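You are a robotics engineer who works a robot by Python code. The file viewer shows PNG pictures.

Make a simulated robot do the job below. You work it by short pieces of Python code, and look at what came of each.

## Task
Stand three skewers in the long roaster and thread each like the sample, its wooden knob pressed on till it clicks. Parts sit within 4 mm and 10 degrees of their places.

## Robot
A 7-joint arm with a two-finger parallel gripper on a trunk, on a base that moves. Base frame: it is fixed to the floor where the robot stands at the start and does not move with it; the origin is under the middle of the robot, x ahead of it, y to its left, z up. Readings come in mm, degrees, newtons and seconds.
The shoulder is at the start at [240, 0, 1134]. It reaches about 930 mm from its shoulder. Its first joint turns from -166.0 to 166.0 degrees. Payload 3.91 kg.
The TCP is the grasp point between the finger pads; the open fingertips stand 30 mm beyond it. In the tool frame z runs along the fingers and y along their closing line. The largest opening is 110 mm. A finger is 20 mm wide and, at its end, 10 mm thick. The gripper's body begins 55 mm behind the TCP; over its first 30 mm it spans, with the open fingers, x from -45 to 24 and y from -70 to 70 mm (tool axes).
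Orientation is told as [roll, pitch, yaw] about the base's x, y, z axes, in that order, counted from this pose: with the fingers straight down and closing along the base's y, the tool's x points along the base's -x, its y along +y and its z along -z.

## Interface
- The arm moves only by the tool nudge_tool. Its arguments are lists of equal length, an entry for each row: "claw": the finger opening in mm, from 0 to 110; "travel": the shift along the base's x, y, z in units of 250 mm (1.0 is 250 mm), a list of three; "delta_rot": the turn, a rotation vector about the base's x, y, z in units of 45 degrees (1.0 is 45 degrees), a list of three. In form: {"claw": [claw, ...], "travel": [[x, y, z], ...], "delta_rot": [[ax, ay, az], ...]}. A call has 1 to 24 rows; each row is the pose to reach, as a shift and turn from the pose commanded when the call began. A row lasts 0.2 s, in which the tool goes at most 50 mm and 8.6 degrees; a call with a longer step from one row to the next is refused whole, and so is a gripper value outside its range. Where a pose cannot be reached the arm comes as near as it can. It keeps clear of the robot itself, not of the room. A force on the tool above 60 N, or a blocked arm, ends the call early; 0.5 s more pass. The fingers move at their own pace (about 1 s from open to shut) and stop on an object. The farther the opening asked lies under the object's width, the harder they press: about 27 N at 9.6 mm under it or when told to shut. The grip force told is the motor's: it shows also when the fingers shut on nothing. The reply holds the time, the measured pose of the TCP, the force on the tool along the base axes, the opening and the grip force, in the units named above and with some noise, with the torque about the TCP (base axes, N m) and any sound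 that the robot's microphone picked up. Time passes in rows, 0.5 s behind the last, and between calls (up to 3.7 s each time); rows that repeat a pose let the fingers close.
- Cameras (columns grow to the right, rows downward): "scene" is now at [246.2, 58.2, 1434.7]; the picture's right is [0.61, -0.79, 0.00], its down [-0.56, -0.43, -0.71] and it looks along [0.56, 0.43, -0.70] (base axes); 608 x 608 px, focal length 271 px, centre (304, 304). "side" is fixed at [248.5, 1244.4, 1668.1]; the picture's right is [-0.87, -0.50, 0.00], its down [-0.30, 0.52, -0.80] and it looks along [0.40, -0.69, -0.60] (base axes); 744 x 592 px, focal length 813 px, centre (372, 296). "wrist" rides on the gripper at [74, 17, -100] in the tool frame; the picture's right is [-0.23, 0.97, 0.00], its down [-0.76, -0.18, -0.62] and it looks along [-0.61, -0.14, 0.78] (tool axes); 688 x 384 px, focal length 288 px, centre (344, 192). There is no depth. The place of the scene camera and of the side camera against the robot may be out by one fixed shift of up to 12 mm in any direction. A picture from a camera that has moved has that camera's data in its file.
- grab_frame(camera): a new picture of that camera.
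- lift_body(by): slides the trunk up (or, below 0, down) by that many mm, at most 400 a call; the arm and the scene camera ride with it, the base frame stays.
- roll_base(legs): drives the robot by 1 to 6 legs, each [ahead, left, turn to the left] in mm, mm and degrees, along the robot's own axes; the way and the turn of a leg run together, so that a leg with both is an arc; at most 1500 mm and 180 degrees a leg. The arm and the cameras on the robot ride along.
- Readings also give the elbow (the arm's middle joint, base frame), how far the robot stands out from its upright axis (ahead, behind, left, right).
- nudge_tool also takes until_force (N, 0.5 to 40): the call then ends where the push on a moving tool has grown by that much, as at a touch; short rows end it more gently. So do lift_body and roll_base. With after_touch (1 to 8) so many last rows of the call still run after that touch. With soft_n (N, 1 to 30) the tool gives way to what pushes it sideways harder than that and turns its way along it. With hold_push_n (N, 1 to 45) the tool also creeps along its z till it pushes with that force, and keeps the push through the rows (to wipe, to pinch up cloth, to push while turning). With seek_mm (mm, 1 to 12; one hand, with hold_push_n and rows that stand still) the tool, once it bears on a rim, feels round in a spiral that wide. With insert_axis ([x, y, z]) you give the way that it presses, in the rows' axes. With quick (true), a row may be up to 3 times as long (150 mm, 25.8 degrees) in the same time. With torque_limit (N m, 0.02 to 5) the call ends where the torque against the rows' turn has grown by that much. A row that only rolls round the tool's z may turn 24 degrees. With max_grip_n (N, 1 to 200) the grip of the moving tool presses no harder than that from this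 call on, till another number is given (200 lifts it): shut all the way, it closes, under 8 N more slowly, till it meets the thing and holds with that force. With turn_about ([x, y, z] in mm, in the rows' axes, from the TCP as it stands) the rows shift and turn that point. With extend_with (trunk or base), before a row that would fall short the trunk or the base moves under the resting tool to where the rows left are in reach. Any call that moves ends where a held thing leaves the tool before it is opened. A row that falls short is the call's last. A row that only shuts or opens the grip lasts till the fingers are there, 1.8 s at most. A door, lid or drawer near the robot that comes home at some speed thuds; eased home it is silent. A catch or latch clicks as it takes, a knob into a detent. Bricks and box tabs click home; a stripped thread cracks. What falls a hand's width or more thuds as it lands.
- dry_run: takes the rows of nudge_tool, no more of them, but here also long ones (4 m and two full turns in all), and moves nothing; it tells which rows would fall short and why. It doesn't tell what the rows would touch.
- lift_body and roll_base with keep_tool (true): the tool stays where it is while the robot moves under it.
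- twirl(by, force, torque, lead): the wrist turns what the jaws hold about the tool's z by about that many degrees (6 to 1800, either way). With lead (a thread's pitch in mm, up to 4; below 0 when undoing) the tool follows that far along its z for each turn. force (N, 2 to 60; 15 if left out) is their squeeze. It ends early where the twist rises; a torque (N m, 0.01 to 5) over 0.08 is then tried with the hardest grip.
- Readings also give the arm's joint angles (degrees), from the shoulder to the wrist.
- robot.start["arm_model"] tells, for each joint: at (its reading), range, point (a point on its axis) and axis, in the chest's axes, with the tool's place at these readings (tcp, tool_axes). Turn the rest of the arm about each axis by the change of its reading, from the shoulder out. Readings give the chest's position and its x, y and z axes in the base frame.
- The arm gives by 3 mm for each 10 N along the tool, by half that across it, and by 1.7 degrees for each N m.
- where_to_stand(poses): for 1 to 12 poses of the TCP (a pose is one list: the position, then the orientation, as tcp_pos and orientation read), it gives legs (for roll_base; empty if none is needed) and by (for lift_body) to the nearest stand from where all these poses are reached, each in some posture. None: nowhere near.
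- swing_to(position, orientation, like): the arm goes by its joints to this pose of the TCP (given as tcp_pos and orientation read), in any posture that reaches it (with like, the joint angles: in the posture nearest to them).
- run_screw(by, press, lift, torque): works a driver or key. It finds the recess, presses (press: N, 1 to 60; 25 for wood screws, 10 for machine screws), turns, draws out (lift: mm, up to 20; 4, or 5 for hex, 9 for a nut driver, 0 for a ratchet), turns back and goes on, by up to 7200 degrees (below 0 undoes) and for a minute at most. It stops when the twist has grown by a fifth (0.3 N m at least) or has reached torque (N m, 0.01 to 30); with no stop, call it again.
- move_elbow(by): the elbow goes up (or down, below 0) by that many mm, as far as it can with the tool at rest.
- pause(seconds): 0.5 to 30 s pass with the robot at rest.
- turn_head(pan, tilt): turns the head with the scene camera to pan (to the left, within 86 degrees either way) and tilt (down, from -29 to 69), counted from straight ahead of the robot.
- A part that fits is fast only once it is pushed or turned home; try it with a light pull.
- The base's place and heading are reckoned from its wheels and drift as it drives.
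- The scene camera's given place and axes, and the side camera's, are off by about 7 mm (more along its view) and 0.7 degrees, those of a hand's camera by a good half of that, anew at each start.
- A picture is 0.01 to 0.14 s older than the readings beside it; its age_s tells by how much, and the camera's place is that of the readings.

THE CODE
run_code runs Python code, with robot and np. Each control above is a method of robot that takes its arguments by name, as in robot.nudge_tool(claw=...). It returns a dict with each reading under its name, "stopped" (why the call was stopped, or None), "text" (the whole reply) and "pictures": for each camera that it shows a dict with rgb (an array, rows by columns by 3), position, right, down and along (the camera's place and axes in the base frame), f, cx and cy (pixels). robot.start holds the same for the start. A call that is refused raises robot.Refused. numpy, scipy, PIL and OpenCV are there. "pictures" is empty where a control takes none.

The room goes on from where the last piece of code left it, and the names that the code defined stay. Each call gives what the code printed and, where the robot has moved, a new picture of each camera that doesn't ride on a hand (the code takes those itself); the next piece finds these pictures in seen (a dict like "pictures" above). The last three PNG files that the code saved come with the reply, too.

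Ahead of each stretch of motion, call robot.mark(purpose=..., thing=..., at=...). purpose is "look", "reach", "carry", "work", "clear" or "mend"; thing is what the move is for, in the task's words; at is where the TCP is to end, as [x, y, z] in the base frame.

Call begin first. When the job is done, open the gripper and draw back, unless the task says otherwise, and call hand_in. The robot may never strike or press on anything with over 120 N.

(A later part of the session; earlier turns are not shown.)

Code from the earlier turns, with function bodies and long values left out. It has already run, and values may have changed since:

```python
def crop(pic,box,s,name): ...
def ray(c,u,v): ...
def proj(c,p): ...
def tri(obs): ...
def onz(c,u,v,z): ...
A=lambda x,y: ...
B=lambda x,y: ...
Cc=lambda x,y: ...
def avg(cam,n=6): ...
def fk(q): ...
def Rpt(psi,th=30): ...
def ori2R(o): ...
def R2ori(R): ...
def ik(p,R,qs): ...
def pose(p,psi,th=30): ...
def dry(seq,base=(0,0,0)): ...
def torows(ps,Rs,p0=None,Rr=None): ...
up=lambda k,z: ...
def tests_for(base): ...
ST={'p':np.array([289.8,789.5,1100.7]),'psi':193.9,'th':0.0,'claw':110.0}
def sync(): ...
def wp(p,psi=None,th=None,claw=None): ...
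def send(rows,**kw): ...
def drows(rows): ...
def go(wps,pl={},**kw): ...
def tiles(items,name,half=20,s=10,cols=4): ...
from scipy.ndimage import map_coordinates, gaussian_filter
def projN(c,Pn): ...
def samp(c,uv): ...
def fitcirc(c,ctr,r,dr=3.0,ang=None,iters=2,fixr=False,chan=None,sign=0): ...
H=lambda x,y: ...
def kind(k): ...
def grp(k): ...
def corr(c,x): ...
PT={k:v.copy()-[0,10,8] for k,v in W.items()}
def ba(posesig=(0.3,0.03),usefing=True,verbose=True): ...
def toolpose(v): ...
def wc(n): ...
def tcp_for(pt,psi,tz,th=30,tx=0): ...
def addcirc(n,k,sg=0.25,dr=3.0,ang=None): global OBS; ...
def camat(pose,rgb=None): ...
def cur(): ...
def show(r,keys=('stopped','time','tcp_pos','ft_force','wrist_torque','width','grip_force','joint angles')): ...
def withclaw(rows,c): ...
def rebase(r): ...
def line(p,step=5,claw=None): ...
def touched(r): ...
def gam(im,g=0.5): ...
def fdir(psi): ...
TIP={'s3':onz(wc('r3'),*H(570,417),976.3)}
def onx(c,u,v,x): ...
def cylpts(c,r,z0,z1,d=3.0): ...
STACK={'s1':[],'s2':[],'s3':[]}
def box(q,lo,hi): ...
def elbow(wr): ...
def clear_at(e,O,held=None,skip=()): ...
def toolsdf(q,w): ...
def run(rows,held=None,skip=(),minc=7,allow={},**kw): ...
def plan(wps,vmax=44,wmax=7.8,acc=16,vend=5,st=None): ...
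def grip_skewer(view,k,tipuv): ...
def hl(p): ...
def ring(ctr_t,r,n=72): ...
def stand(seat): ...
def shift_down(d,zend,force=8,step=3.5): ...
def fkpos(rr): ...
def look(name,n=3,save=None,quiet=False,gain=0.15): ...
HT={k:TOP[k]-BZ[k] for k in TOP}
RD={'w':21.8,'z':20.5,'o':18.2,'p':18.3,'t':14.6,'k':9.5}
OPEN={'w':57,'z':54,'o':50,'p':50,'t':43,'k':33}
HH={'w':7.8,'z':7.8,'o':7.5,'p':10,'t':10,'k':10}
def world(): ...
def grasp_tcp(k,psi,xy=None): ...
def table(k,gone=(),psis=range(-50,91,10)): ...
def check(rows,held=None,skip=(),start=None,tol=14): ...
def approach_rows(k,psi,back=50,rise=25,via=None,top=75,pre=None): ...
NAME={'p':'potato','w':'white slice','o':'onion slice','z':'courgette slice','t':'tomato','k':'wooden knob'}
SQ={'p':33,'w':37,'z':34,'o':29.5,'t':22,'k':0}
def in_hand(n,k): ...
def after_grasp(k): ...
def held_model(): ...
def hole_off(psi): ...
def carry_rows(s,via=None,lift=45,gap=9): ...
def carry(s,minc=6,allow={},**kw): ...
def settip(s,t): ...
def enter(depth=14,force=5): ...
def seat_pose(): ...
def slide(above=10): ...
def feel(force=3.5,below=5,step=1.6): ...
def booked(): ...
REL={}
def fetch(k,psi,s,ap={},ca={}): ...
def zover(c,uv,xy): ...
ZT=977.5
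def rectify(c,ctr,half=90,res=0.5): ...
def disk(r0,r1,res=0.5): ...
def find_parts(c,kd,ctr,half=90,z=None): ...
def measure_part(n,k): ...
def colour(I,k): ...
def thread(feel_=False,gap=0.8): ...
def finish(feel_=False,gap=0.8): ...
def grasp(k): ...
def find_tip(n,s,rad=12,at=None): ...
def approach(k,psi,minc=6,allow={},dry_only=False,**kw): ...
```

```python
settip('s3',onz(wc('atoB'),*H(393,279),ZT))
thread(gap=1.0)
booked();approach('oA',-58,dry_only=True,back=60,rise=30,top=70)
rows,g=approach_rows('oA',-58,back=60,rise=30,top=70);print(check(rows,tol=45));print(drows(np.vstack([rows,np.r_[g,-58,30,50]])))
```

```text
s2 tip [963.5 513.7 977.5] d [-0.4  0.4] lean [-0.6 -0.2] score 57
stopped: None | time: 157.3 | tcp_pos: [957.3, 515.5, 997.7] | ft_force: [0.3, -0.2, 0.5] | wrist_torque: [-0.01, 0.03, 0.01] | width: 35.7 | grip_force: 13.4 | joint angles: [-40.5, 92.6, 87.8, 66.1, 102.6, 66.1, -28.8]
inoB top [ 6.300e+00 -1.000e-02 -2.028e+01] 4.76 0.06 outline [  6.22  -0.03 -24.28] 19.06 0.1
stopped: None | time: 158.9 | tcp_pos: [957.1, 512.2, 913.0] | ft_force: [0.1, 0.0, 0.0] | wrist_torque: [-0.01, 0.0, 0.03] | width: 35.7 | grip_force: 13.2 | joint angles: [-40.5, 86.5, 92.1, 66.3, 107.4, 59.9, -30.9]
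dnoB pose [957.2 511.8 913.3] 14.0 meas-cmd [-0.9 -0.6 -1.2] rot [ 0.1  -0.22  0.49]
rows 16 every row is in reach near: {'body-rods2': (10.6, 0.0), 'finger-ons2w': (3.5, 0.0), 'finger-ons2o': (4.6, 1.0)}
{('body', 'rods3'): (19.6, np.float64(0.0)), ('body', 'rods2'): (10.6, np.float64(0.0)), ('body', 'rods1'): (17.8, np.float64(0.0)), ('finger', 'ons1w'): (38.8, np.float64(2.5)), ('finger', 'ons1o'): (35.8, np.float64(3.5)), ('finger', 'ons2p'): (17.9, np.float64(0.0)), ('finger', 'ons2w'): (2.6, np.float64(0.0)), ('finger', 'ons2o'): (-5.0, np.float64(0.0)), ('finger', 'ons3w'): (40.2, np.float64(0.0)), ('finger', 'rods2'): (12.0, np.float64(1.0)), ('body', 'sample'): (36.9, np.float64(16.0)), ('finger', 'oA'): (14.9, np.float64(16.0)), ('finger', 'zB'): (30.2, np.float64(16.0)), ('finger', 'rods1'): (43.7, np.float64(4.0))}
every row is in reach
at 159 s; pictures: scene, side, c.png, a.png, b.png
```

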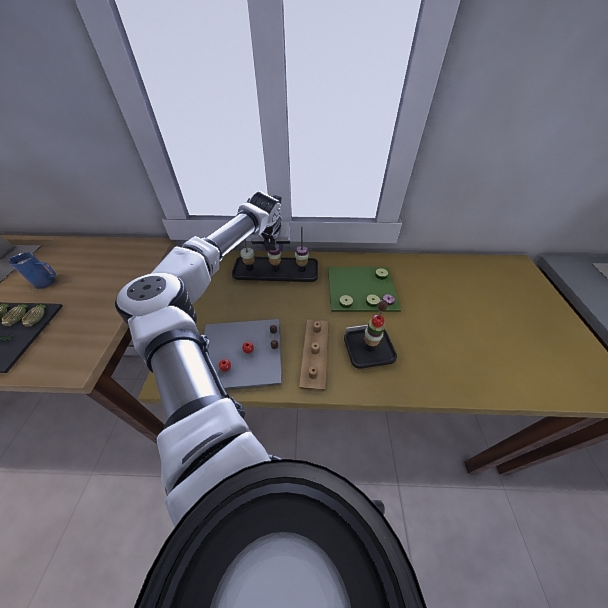

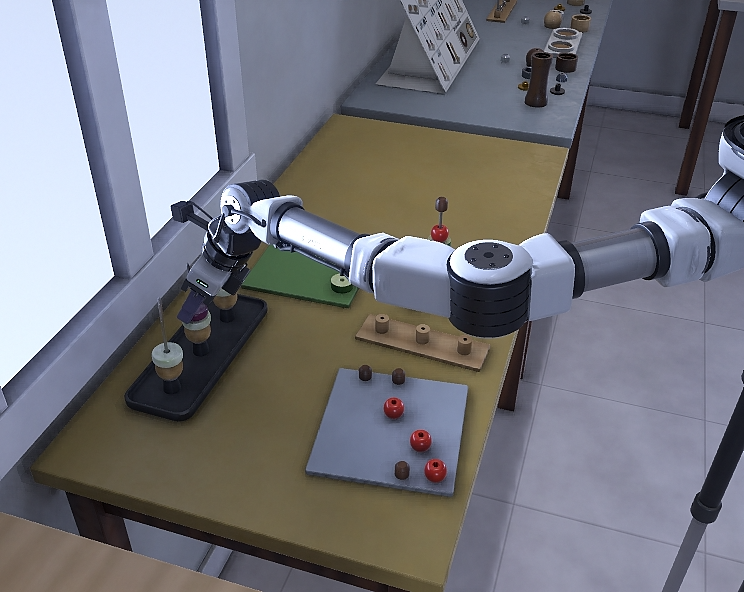

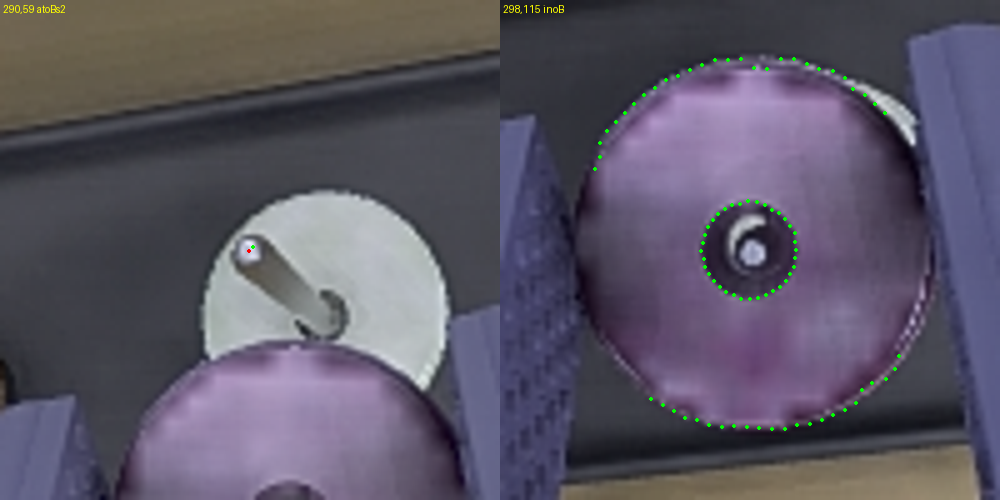

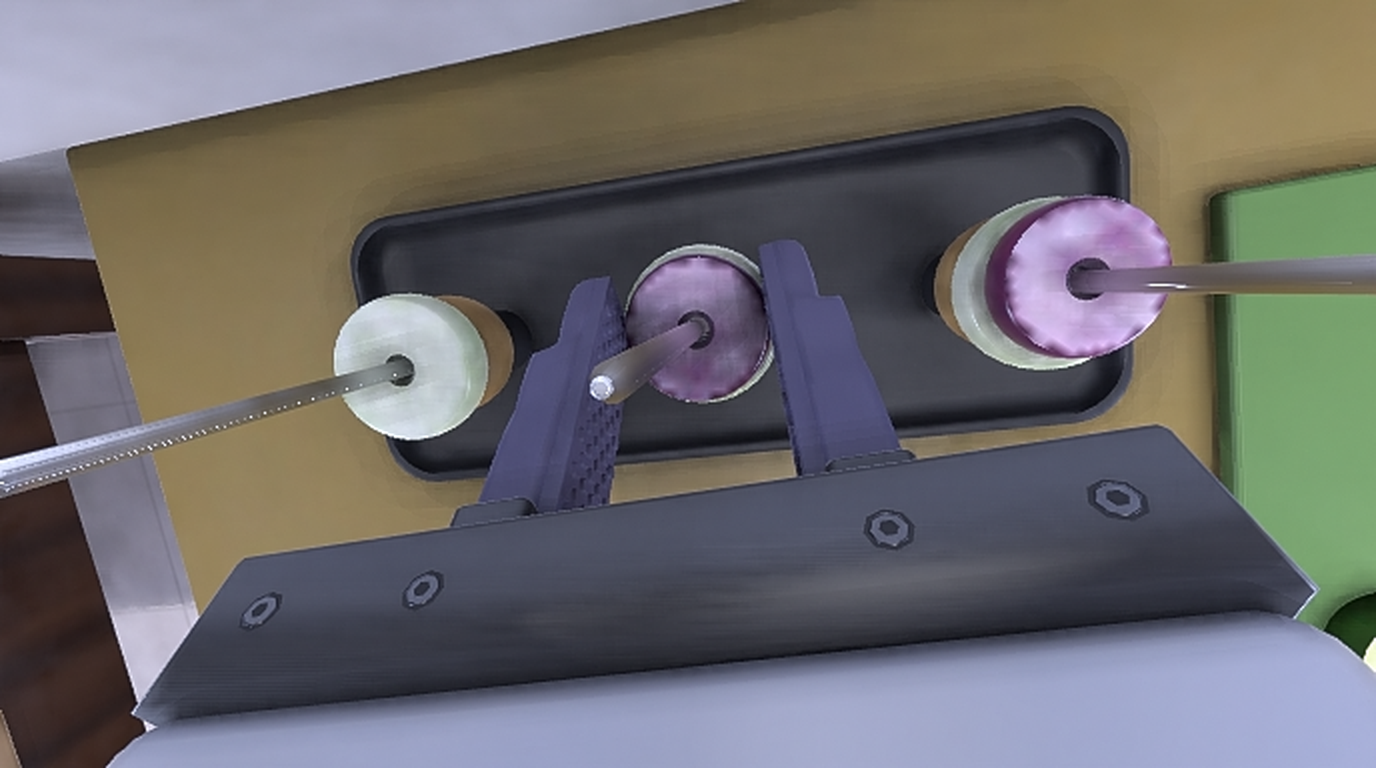

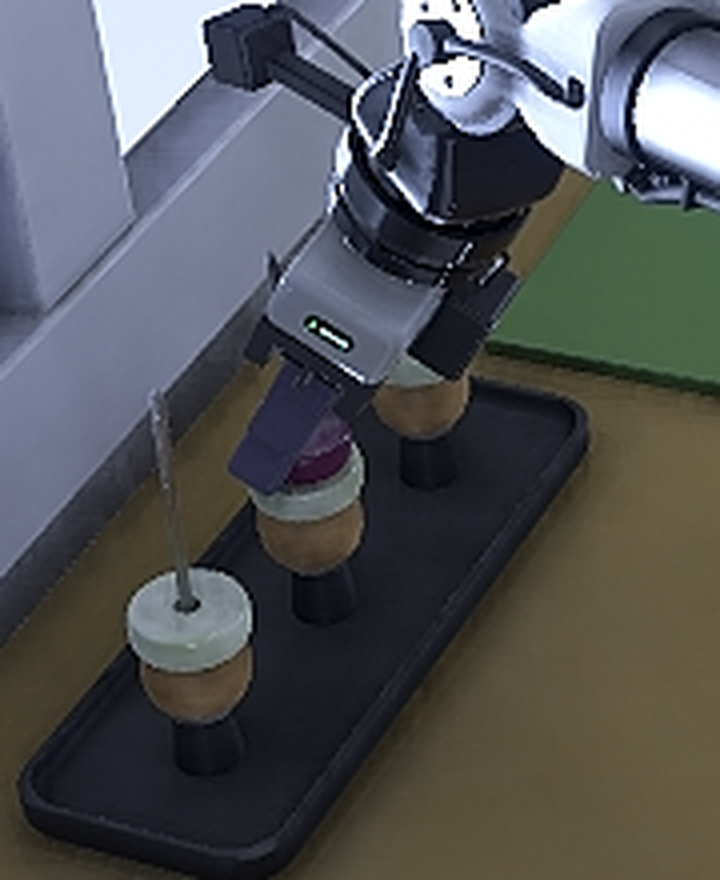

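```python
settip('s2',onz(wc('dnoB'),*H(602,387),ZT))
fetch('oA',-58,'s3',ap=dict(back=60,rise=30,top=70))
```

```text
rows 16 every row is in reach near: {'body-rods2': (10.4, 0.0), 'finger-ons2w': (3.5, 0.0), 'finger-ons2o': (4.6, 1.0)}
stopped: None | time: 163.1 | tcp_pos: [893.2, 140.3, 866.8] | ft_force: [0.9, 0.2, 0.1] | wrist_torque: [-0.03, 0.03, -0.01] | width: 50.5 | grip_force: 0.1 | joint angles: [-25.3, 79.9, 92.4, 83.1, 92.0, 57.5, 15.5]
preoA pose [892.5 139.  866.3] -58.0 meas-cmd [-1.8 -0.4 -0. ] rot [0.03 0.07 0.65]
oA seen at [896.2 133.8 822.1] d [-1.9  0.9] r 4.72 rms 0.06 score 0.54
near {}
stopped: None | time: 165.2 | tcp_pos: [893.4, 141.1, 842.3] | ft_force: [0.4, -0.9, -0.3] | wrist_torque: [-0.02, -0.02, 0.0] | width: 34.7 | grip_force: 10.9 | joint angles: [-25.2, 78.1, 93.6, 81.9, 92.8, 56.0, 17.2]
gotoA pose [892.2 140.3 842.5] -58.0 meas-cmd [-0.7  0.   0.2] rot [0.   0.1  0.07]
gotoA top [  8.    -0.03 -20.41] 4.75 0.05 outline [  7.79  -0.08 -24.41] 18.01 0.23
rows 17 near: {'held-zB': 7.8, 'held-rods3': 13.4}
stopped: None | time: 169.1 | tcp_pos: [907.4, 586.5, 1017.2] | ft_force: [-0.5, 0.2, 0.6] | wrist_torque: [0.0, -0.03, 0.0] | width: 34.7 | grip_force: 10.7 | joint angles: [-49.8, 95.4, 88.3, 70.5, 99.5, 66.9, -28.5]
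atoA pose [ 907.3  585.7 1017.8] 19.0 meas-cmd [ 0.5 -0.9 -1.6] rot [0.27 0.21 0.15]
atoA top [  7.97  -0.03 -20.41] 4.75 0.06 outline [  8.08   0.14 -24.41] 18.82 0.08
s3 tip [941.8 601.5 977.5] d [-0.4  2.9] lean [-5.2  0. ] score 41
at 169 s; pictures: scene, side, a.png, b.png, c.png
```

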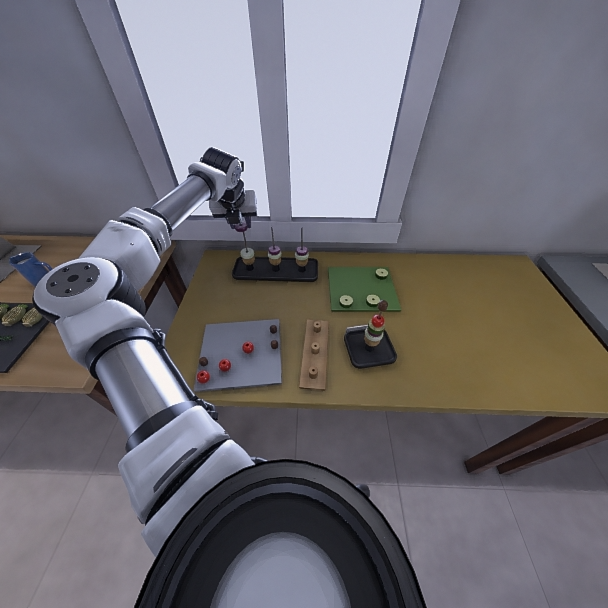

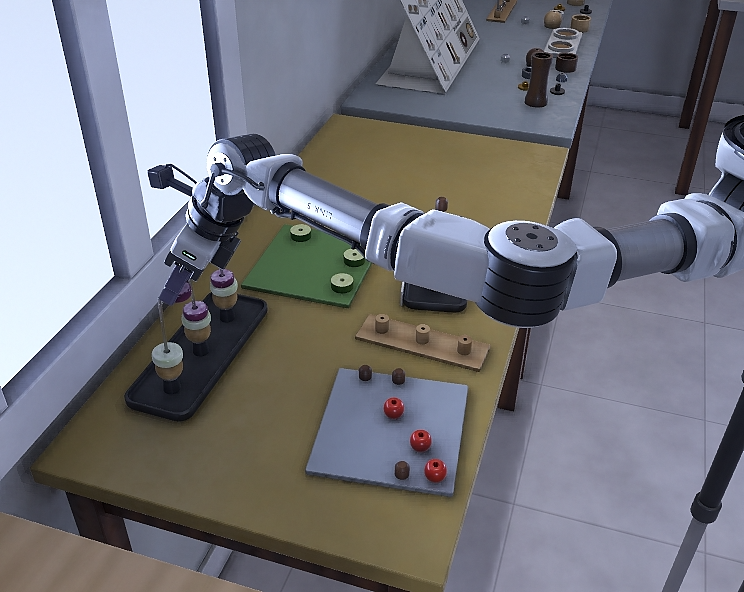

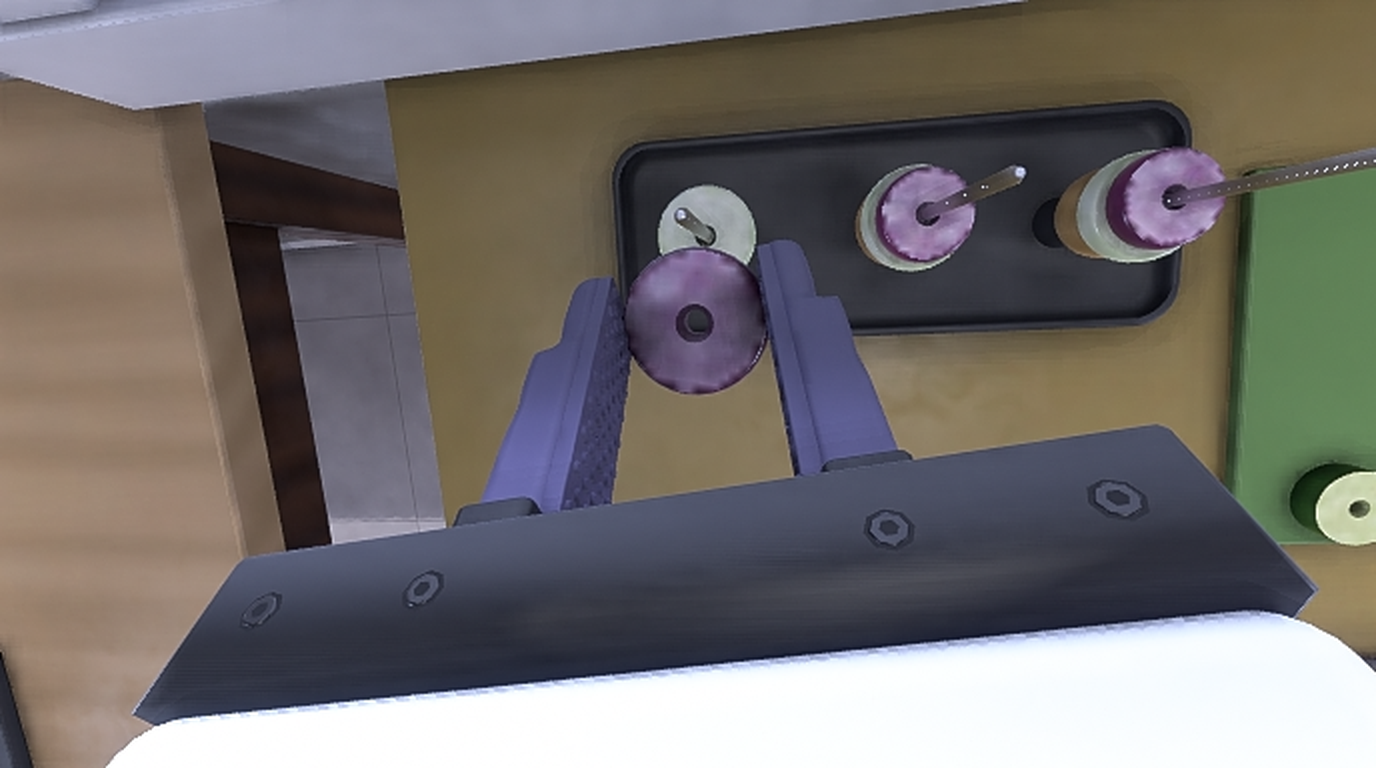

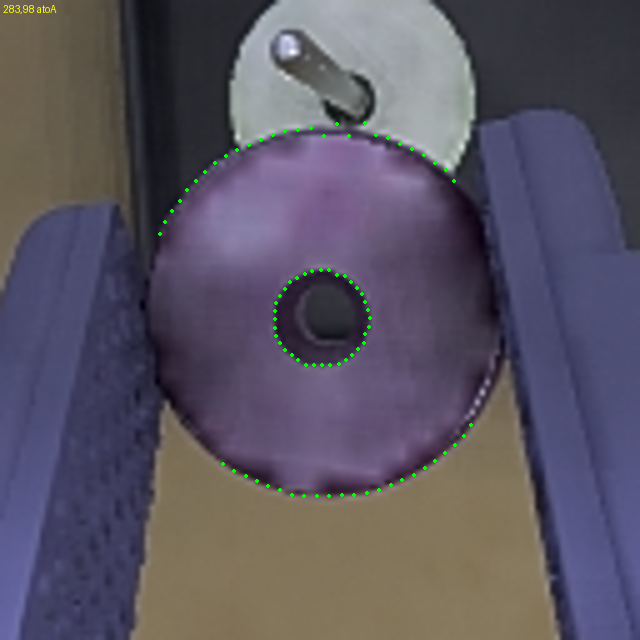

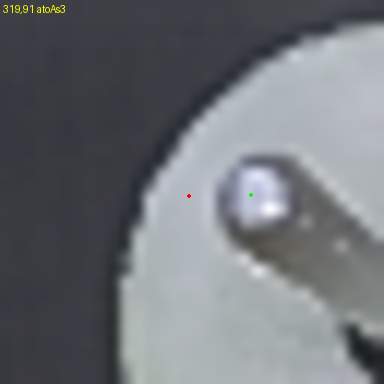

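```python
def find_tip(n,s,rad=12,at=None):
    c=wc(n);u=proj(c,TIP[s] if at is None else at);dep=(np.array(TIP[s])-c['position'])@c['along'];rp=1.35*c['f']/dep
    g=gaussian_filter(c['rgb'].astype(float)[...,2]*0.6+c['rgb'].astype(float).min(-1)*0.4,0.5)
    R_=rad*rp/2.3;d=np.arange(-R_,R_+.01,0.25);X,Y=np.meshgrid(u[0]+d,u[1]+d);at_=lambda r,a:map_coordinates(g,[Y+r*np.sin(a)-.5,X+r*np.cos(a)-.5],order=1)
    A=np.linspace(0,2*np.pi,12,endpoint=False)
    inner=np.array([at_(0.55*rp,a) for a in A]);ring_=np.array([np.minimum(at_(1.25*rp,a),at_(1.5*rp,a)) for a in A])
    D=inner-ring_;G=0.5*D.mean(0)+0.5*np.sort(D,0)[:3].mean(0);G[np.hypot(X-u[0],Y-u[1])>R_]=-99
    w_=np.clip(G-0.85*G.max(),0,None);j=np.unravel_index(G.argmax(),G.shape);w_[np.hypot(X-X[j],Y-Y[j])>2]=0
    x,y=(X*w_).sum()/w_.sum(),(Y*w_).sum()/w_.sum()
    t=onz(c,x,y,ZT);print(s,'tip',t.round(1),'d',(t-TIP[s]).round(1)[:2],'lean',(t-PT['R'+s]).round(1)[:2],'score',round(G[j]))
    return t,(gam(c['rgb'],.8),(x,y),[u,(x,y,(255,0,0))],n+s)
tiles([find_tip(n,s_,at=np.r_[PT['R'+s_][:2],ZT])[1] for n,s_ in (('atoA','s3'),('atoB','s2'),('atoC','s1'),('atwB','s1'),('atwA','s2'),('atwC','s3'),('atpA','s3'),('atpC','s1'))],'c.png',half=14,s=12,cols=4)
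```

```text
s3 tip [942.2 598.1 977.5] d [-0.  -0.6] lean [-4.8 -3.4] score 74
s2 tip [963.4 513.6 977.5] d [ 0.2 -0.9] lean [-0.7 -0.4] score 82
s1 tip [981.1 424.5 977.5] d [ 1.9 -1.6] lean [ 0.2 -0.7] score 85
s1 tip [980.9 424.4 977.5] d [ 1.7 -1.7] lean [-0.  -0.8] score 94
s2 tip [965.9 519.5 977.5] d [2.7 5. ] lean [1.8 5.6] score 119
s3 tip [946.3 599.9 977.5] d [4.1 1.3] lean [-0.7 -1.6] score 108
s3 tip [944.2 599.1 977.5] d [2.  0.4] lean [-2.8 -2.4] score 108
s1 tip [980.8 425.1 977.5] d [ 1.7 -1.1] lean [-0.1 -0.1] score 112
at 169 s; pictures: c.png
```

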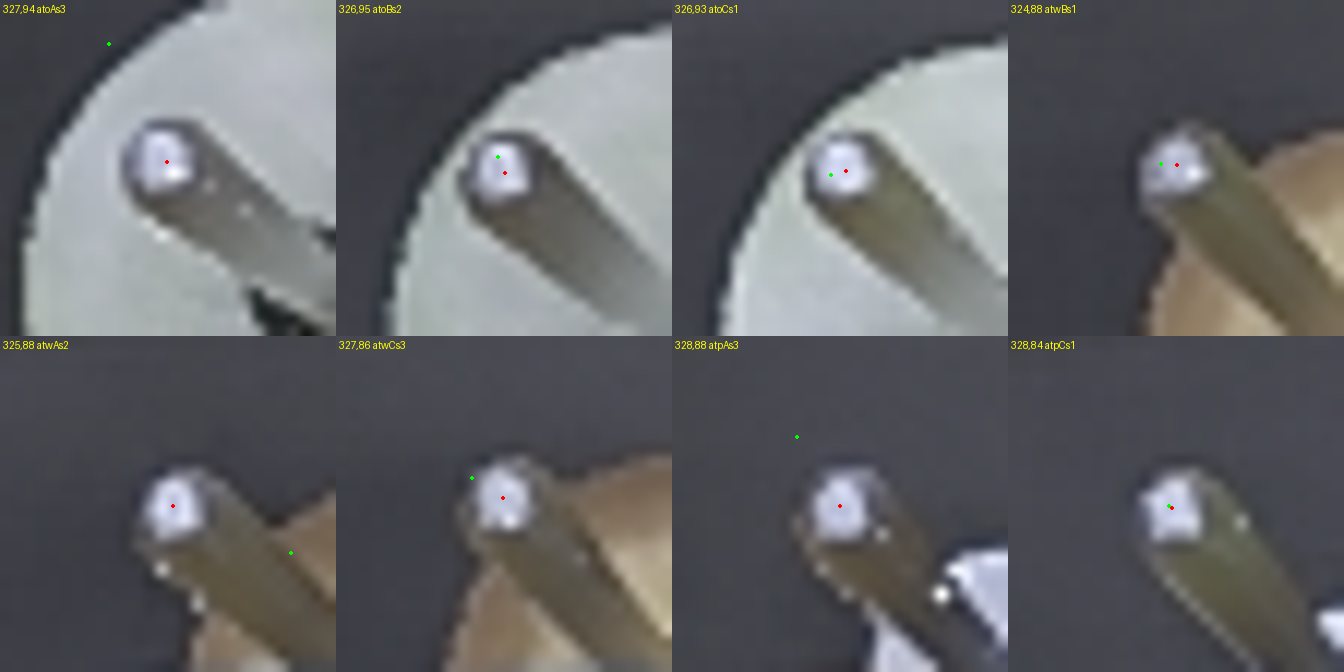

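```python
settip('s2',onz(wc('atoA'),*H(1019,174),ZT))
thread(gap=1.0)
booked();table('zC',psis=range(-60,-9,5));table('zB',('zC',),psis=range(-75,-39,5));table('zA',('zC','zB'),psis=range(-30,21,10))
approach('zC',-35,dry_only=True,back=60,rise=25,top=70)
rows,g=approach_rows('zC',-35,back=60,rise=25,top=70);print({k:v for k,v in check(np.vstack([rows,np.r_[g,-35,30,54]]),tol=60).items() if k[1] in('sample','sign')})
```

```text
s3 tip [942.2 598.1 977.5] d [-0.  -0.6] lean [-4.8 -3.4] score 74
stopped: None | time: 171.6 | tcp_pos: [934.6, 598.3, 996.0] | ft_force: [0.1, 0.6, -0.1] | wrist_torque: [0.02, -0.01, -0.03] | width: 34.6 | grip_force: 11.3 | joint angles: [-44.8, 93.3, 89.1, 61.2, 99.6, 64.8, -24.0]
inoA top [  7.98  -0.03 -20.41] 4.75 0.05 outline [  7.87   0.1  -24.41] 19.04 0.11
stopped: None | time: 173.3 | tcp_pos: [940.3, 599.6, 913.8] | ft_force: [0.1, -0.9, -0.2] | wrist_torque: [-0.01, 0.0, -0.04] | width: 34.6 | grip_force: 11.4 | joint angles: [-43.4, 87.2, 92.7, 58.8, 103.2, 58.6, -24.3]
dnoA pose [940.2 598.4 914.9] 19.0 meas-cmd [ 0.9 -0.5  0.4] rot [0.32 0.23 0.19]
zC -60:43 -55:41 -50:35 -45:29 -40:26 -35:25 -30:24 -25:24 -20:23 -15:19 -10:10
zB -75:45 -70:39 -65:34 -60:30 -55:27 -50:25 -45:22 -40:13
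zA -30:64 -20:53 -10:42 0:32 10:23 20:16
rows 13 every row is in reach near: {'body-rods3': (7.1, 0.0), 'finger-ons3w': (3.6, 0.0), 'finger-ons3o': (4.7, 0.0), 'finger-zC': (12.7, 13.0)}
{('body', 'sample'): (52.4, np.float64(13.0)), ('body', 'sign'): (24.9, np.float64(14.0))}
at 173 s; pictures: scene, side, c.png, a.png, b.png
```

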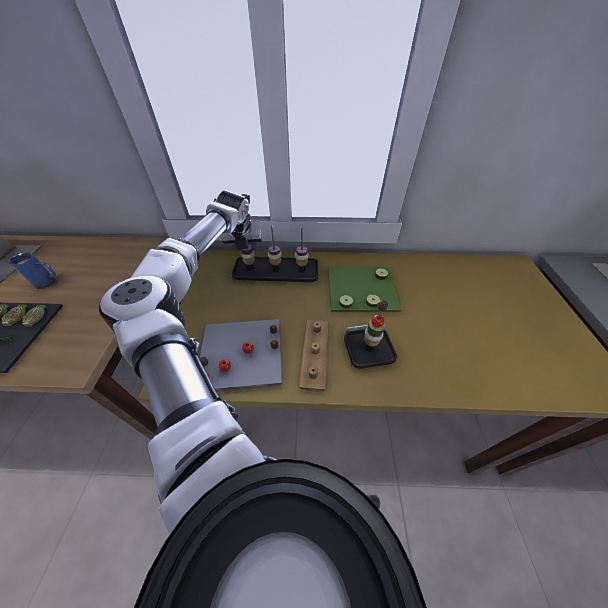

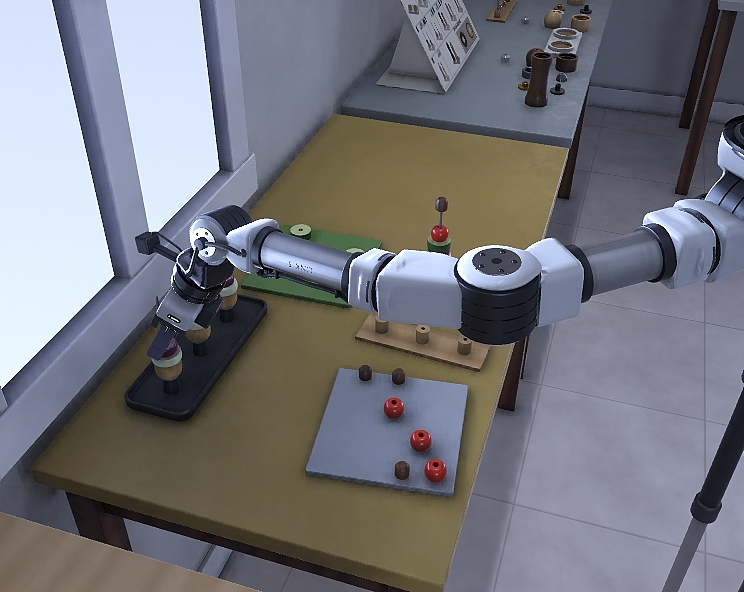

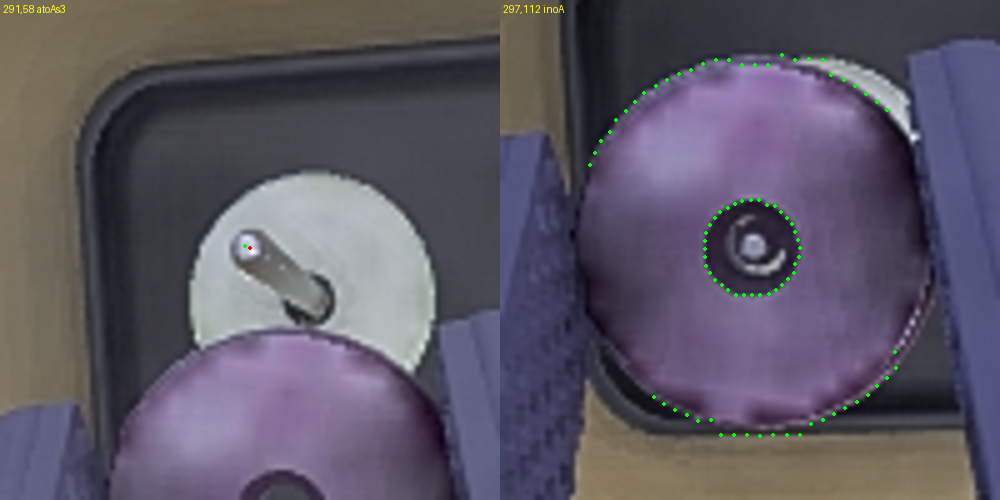

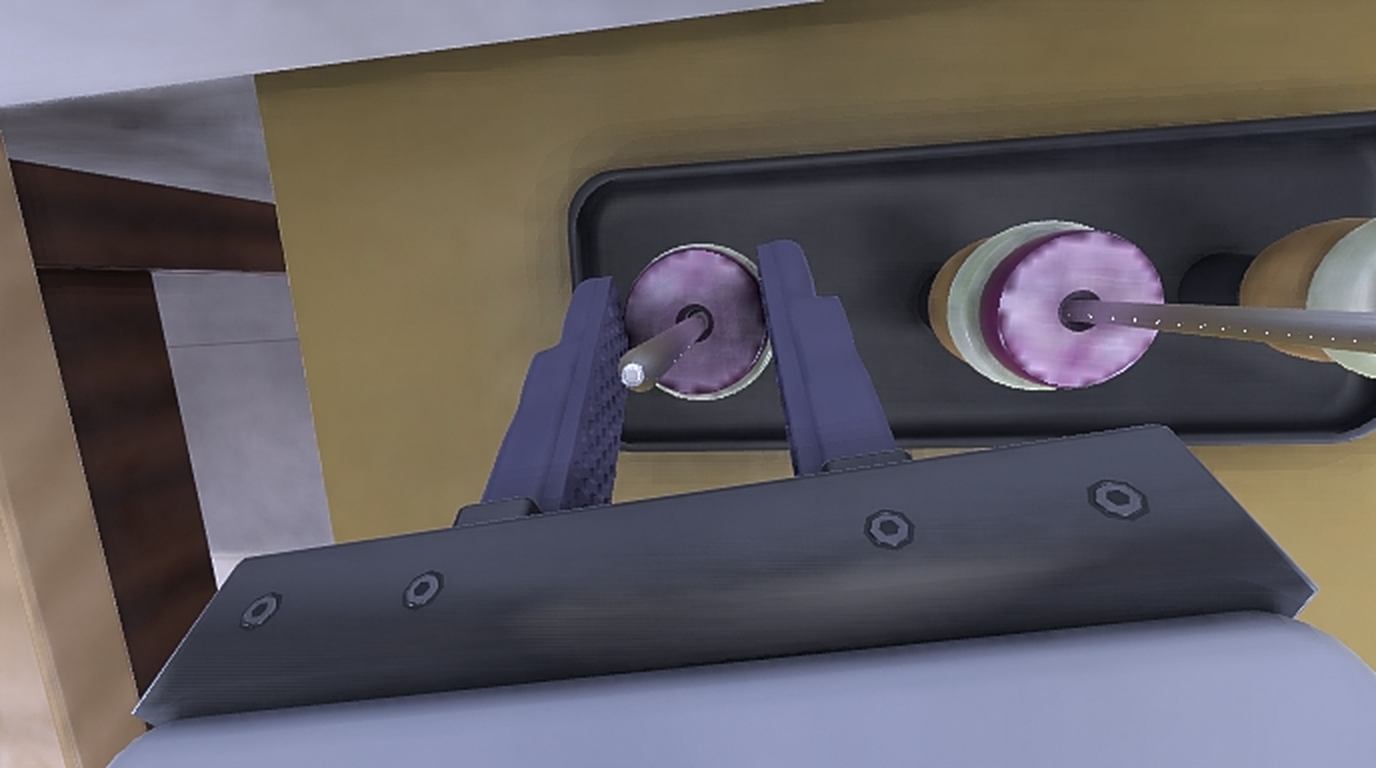

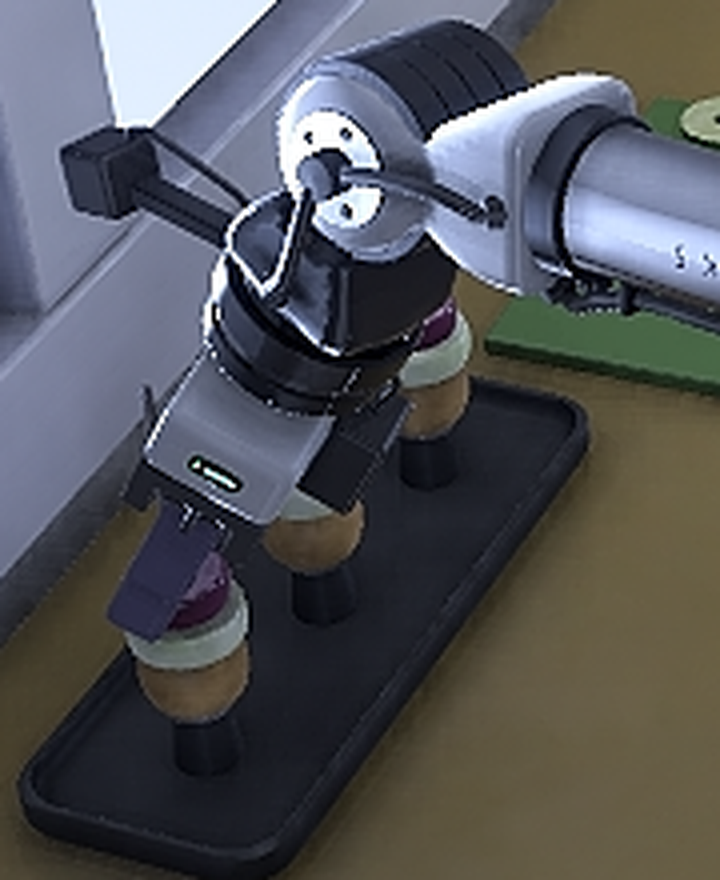

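```python
a,e=tri([(wc('v4'),*H(985,197)),(wc('v5'),*H(934,350)),(wc('v3'),*H(1155,122))]);print('sign top corner',a,e)
assert a[2]<852
settip('s3',onz(wc('dnoA'),*H(633,375),ZT))
fetch('zC',-42,'s3',ap=dict(back=60,rise=25,top=70))
```

```text
sign top corner [750.78402389 242.52758113 829.70194049] [0.2004746008767896, 0.3075000403151182, 0.4609700786614835]
rows 14 every row is in reach near: {'body-rods3': (12.5, 0.0), 'finger-ons3w': (3.6, 0.0), 'finger-ons3o': (4.7, 0.0), 'finger-zC': (12.7, 14.0)}
stopped: None | time: 177.3 | tcp_pos: [853.0, 265.1, 868.4] | ft_force: [0.4, -1.2, -0.2] | wrist_torque: [-0.01, -0.01, 0.02] | width: 54.0 | grip_force: 0.1 | joint angles: [-43.8, 82.8, 96.7, 97.4, 97.7, 54.3, 1.3]
prezC pose [852.3 264.2 868.8] -42.0 meas-cmd [-1.8  1.1  2.4] rot [ 0.14 -0.11  0.44]
zC seen at [858.5 257.7 824.9] d [-1.2 -0.3] r 4.69 rms 0.06 score 0.52
near {}
stopped: None | time: 179.4 | tcp_pos: [855.8, 263.0, 842.1] | ft_force: [-0.1, -0.2, 0.1] | wrist_torque: [-0.01, 0.01, -0.03] | width: 38.3 | grip_force: 12.6 | joint angles: [-43.1, 80.7, 98.7, 95.8, 99.7, 52.4, 1.6]
gotzC pose [854.5 262.5 841.7] -42.0 meas-cmd [ 1.4  0.  -0.2] rot [ 0.11 -0.17  0.42]
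gotzC top [  5.9   -0.07 -16.85] 4.72 0.04 outline [  5.84   0.03 -17.85] 19.63 0.05
rows 14 near: {'held-rods3': 13.6}
stopped: None | time: 182.6 | tcp_pos: [913.2, 586.9, 1017.6] | ft_force: [0.3, -0.2, -0.4] | wrist_torque: [0.0, 0.03, 0.03] | width: 38.3 | grip_force: 12.8 | joint angles: [-48.9, 96.5, 89.8, 69.1, 97.9, 65.6, -28.2]
atzC pose [ 913.2  586.3 1017.7] 19.000000000000004 meas-cmd [ 0.8  0.  -0.8] rot [0.27 0.01 0.19]
atzC top [  5.88  -0.08 -16.85] 4.73 0.04 outline [  5.73   0.1  -17.85] 19.68 0.07
s3 tip [947.5 598.3 977.5] d [-0.4 -0.3] lean [ 0.5 -3.2] score 82
at 183 s; pictures: scene, side, a.png, b.png, c.png
```

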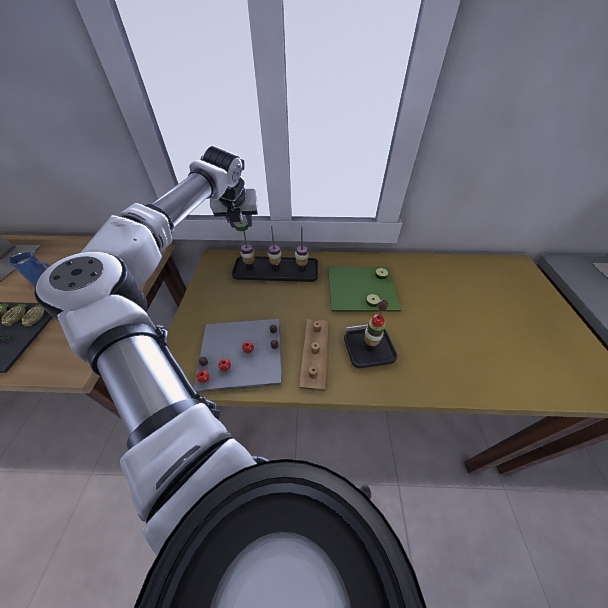

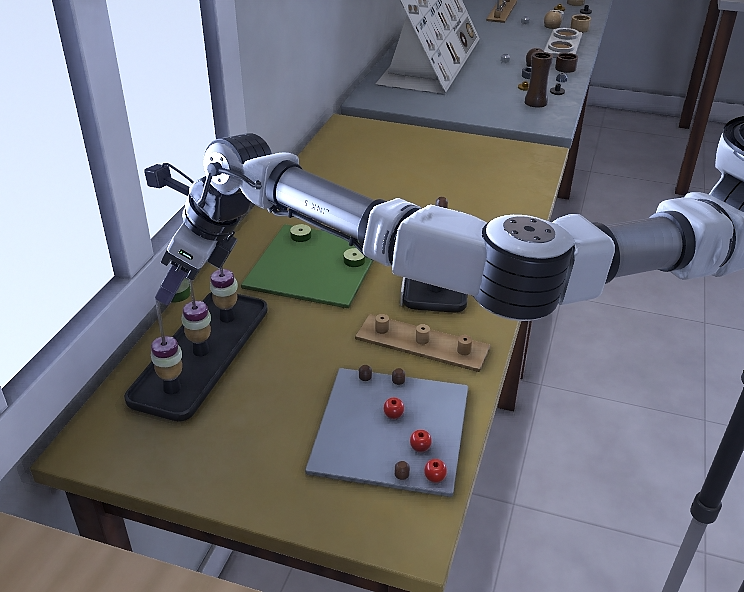

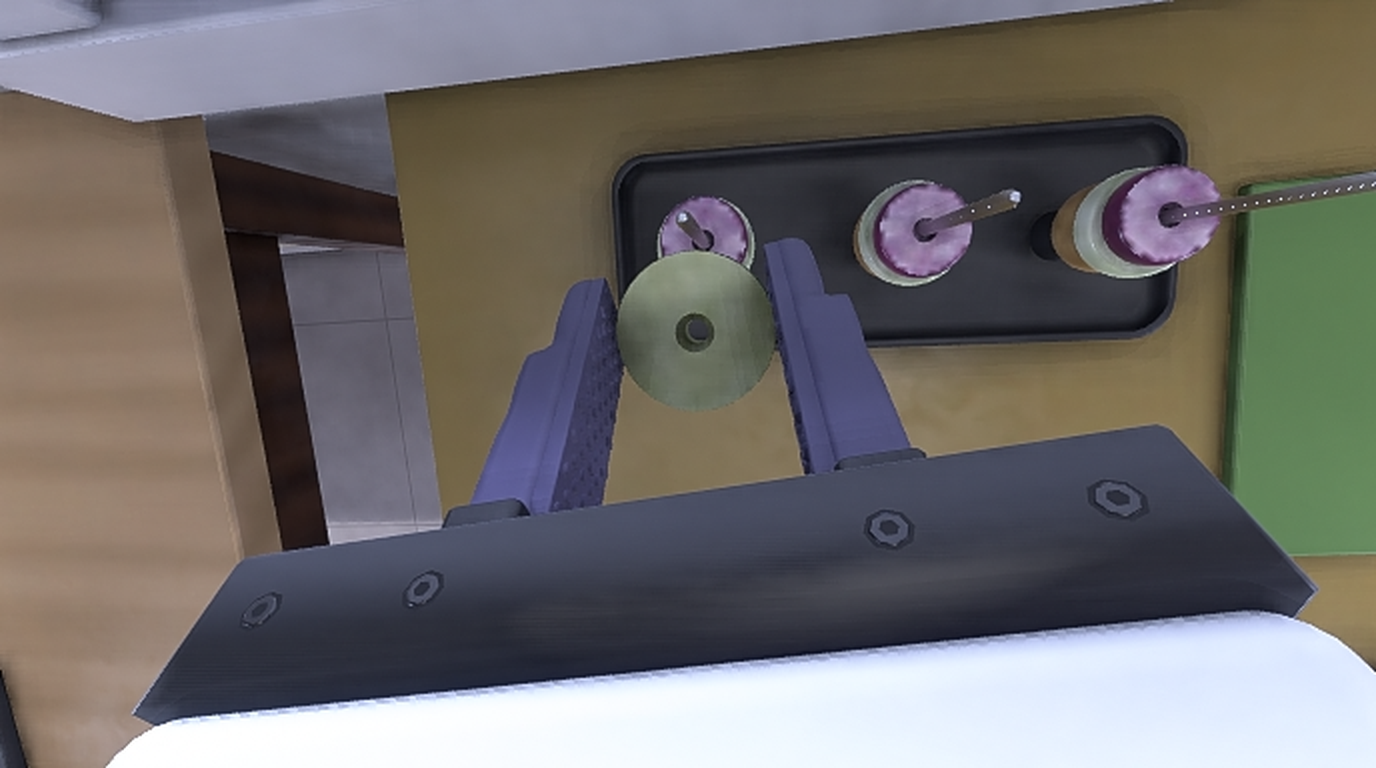

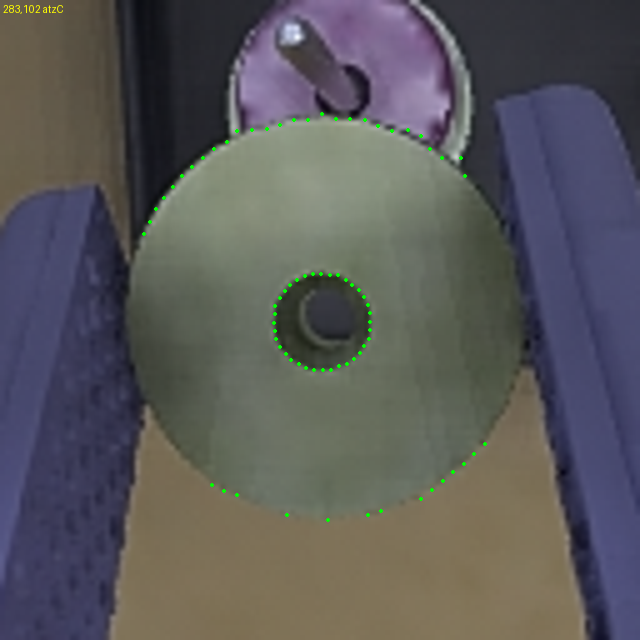

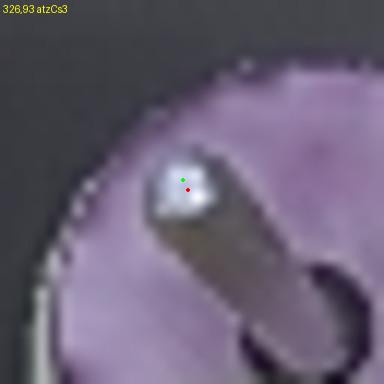

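```python
RD['z']=19.9;SQ['z']=33;HH['z']=8.3
settip('s2',onz(wc('atzC'),*H(1014,197),ZT))
thread(feel_=True)
booked();approach('zB',-58,dry_only=True,back=60,rise=25,top=70)
rows,g=approach_rows('zB',-58,back=60,rise=25,top=70);print({k:v for k,v in check(np.vstack([rows,np.r_[g,-58,30,54]]),tol=60).items() if k[1] in('sample','sign')})
```

```text
s3 tip [947.5 598.3 977.5] d [-0.4 -0.3] lean [ 0.5 -3.2] score 82
stopped: None | time: 185.3 | tcp_pos: [941.8, 596.6, 997.5] | ft_force: [-0.6, 0.1, -0.6] | wrist_torque: [0.01, -0.01, 0.03] | width: 38.3 | grip_force: 12.3 | joint angles: [-43.3, 94.2, 90.6, 58.9, 97.9, 63.7, -23.3]
inzC top [  5.89  -0.07 -16.85] 4.72 0.04 outline [ 5.840e+00  1.000e-02 -1.785e+01] 19.67 0.06
stopped: None | time: 186.7 | tcp_pos: [942.3, 601.0, 930.9] | ft_force: [0.4, -1.3, -0.4] | wrist_torque: [0.01, 0.02, 0.0] | width: 38.3 | grip_force: 12.3 | joint angles: [-43.1, 89.3, 93.5, 58.2, 100.8, 58.7, -23.9]
stopped: stopped in row 7: the force on the tool changed by as much as was asked; the commanded pose now lies on the row's line, as far along as the tool got | time: 188.6 | tcp_pos: [942.2, 601.2, 925.3] | ft_force: [0.0, 0.2, 0.4] | wrist_torque: [0.01, -0.02, 0.02] | width: 38.3 | grip_force: 12.8 | joint angles: [-43.4, 88.9, 93.8, 58.8, 101.2, 58.3, -24.4]
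  >> ["stopped in row 7: the force on the tool changed by as much as was asked; the commanded pose now lies on the row's line, as far along as the tool got"]
ended 0.3 above the reckoned seat
dnzC pose [942.  599.6 925.4] 19.000000000000004 meas-cmd [ 0.6 -0.1 -0. ] rot [ 0.28 -0.16  0.17]
rows 16 every row is in reach near: {'body-rods3': (13.0, 0.0), 'finger-ons3w': (13.9, 0.0), 'finger-ons3o': (6.6, 0.0), 'finger-ons3z': (4.8, 1.0), 'finger-zB': (13.1, 16.0)}
{('body', 'sample'): (45.0, np.float64(16.0)), ('body', 'sign'): (28.6, np.float64(17.0))}
at 189 s; pictures: scene, side, c.png, a.png, b.png
```

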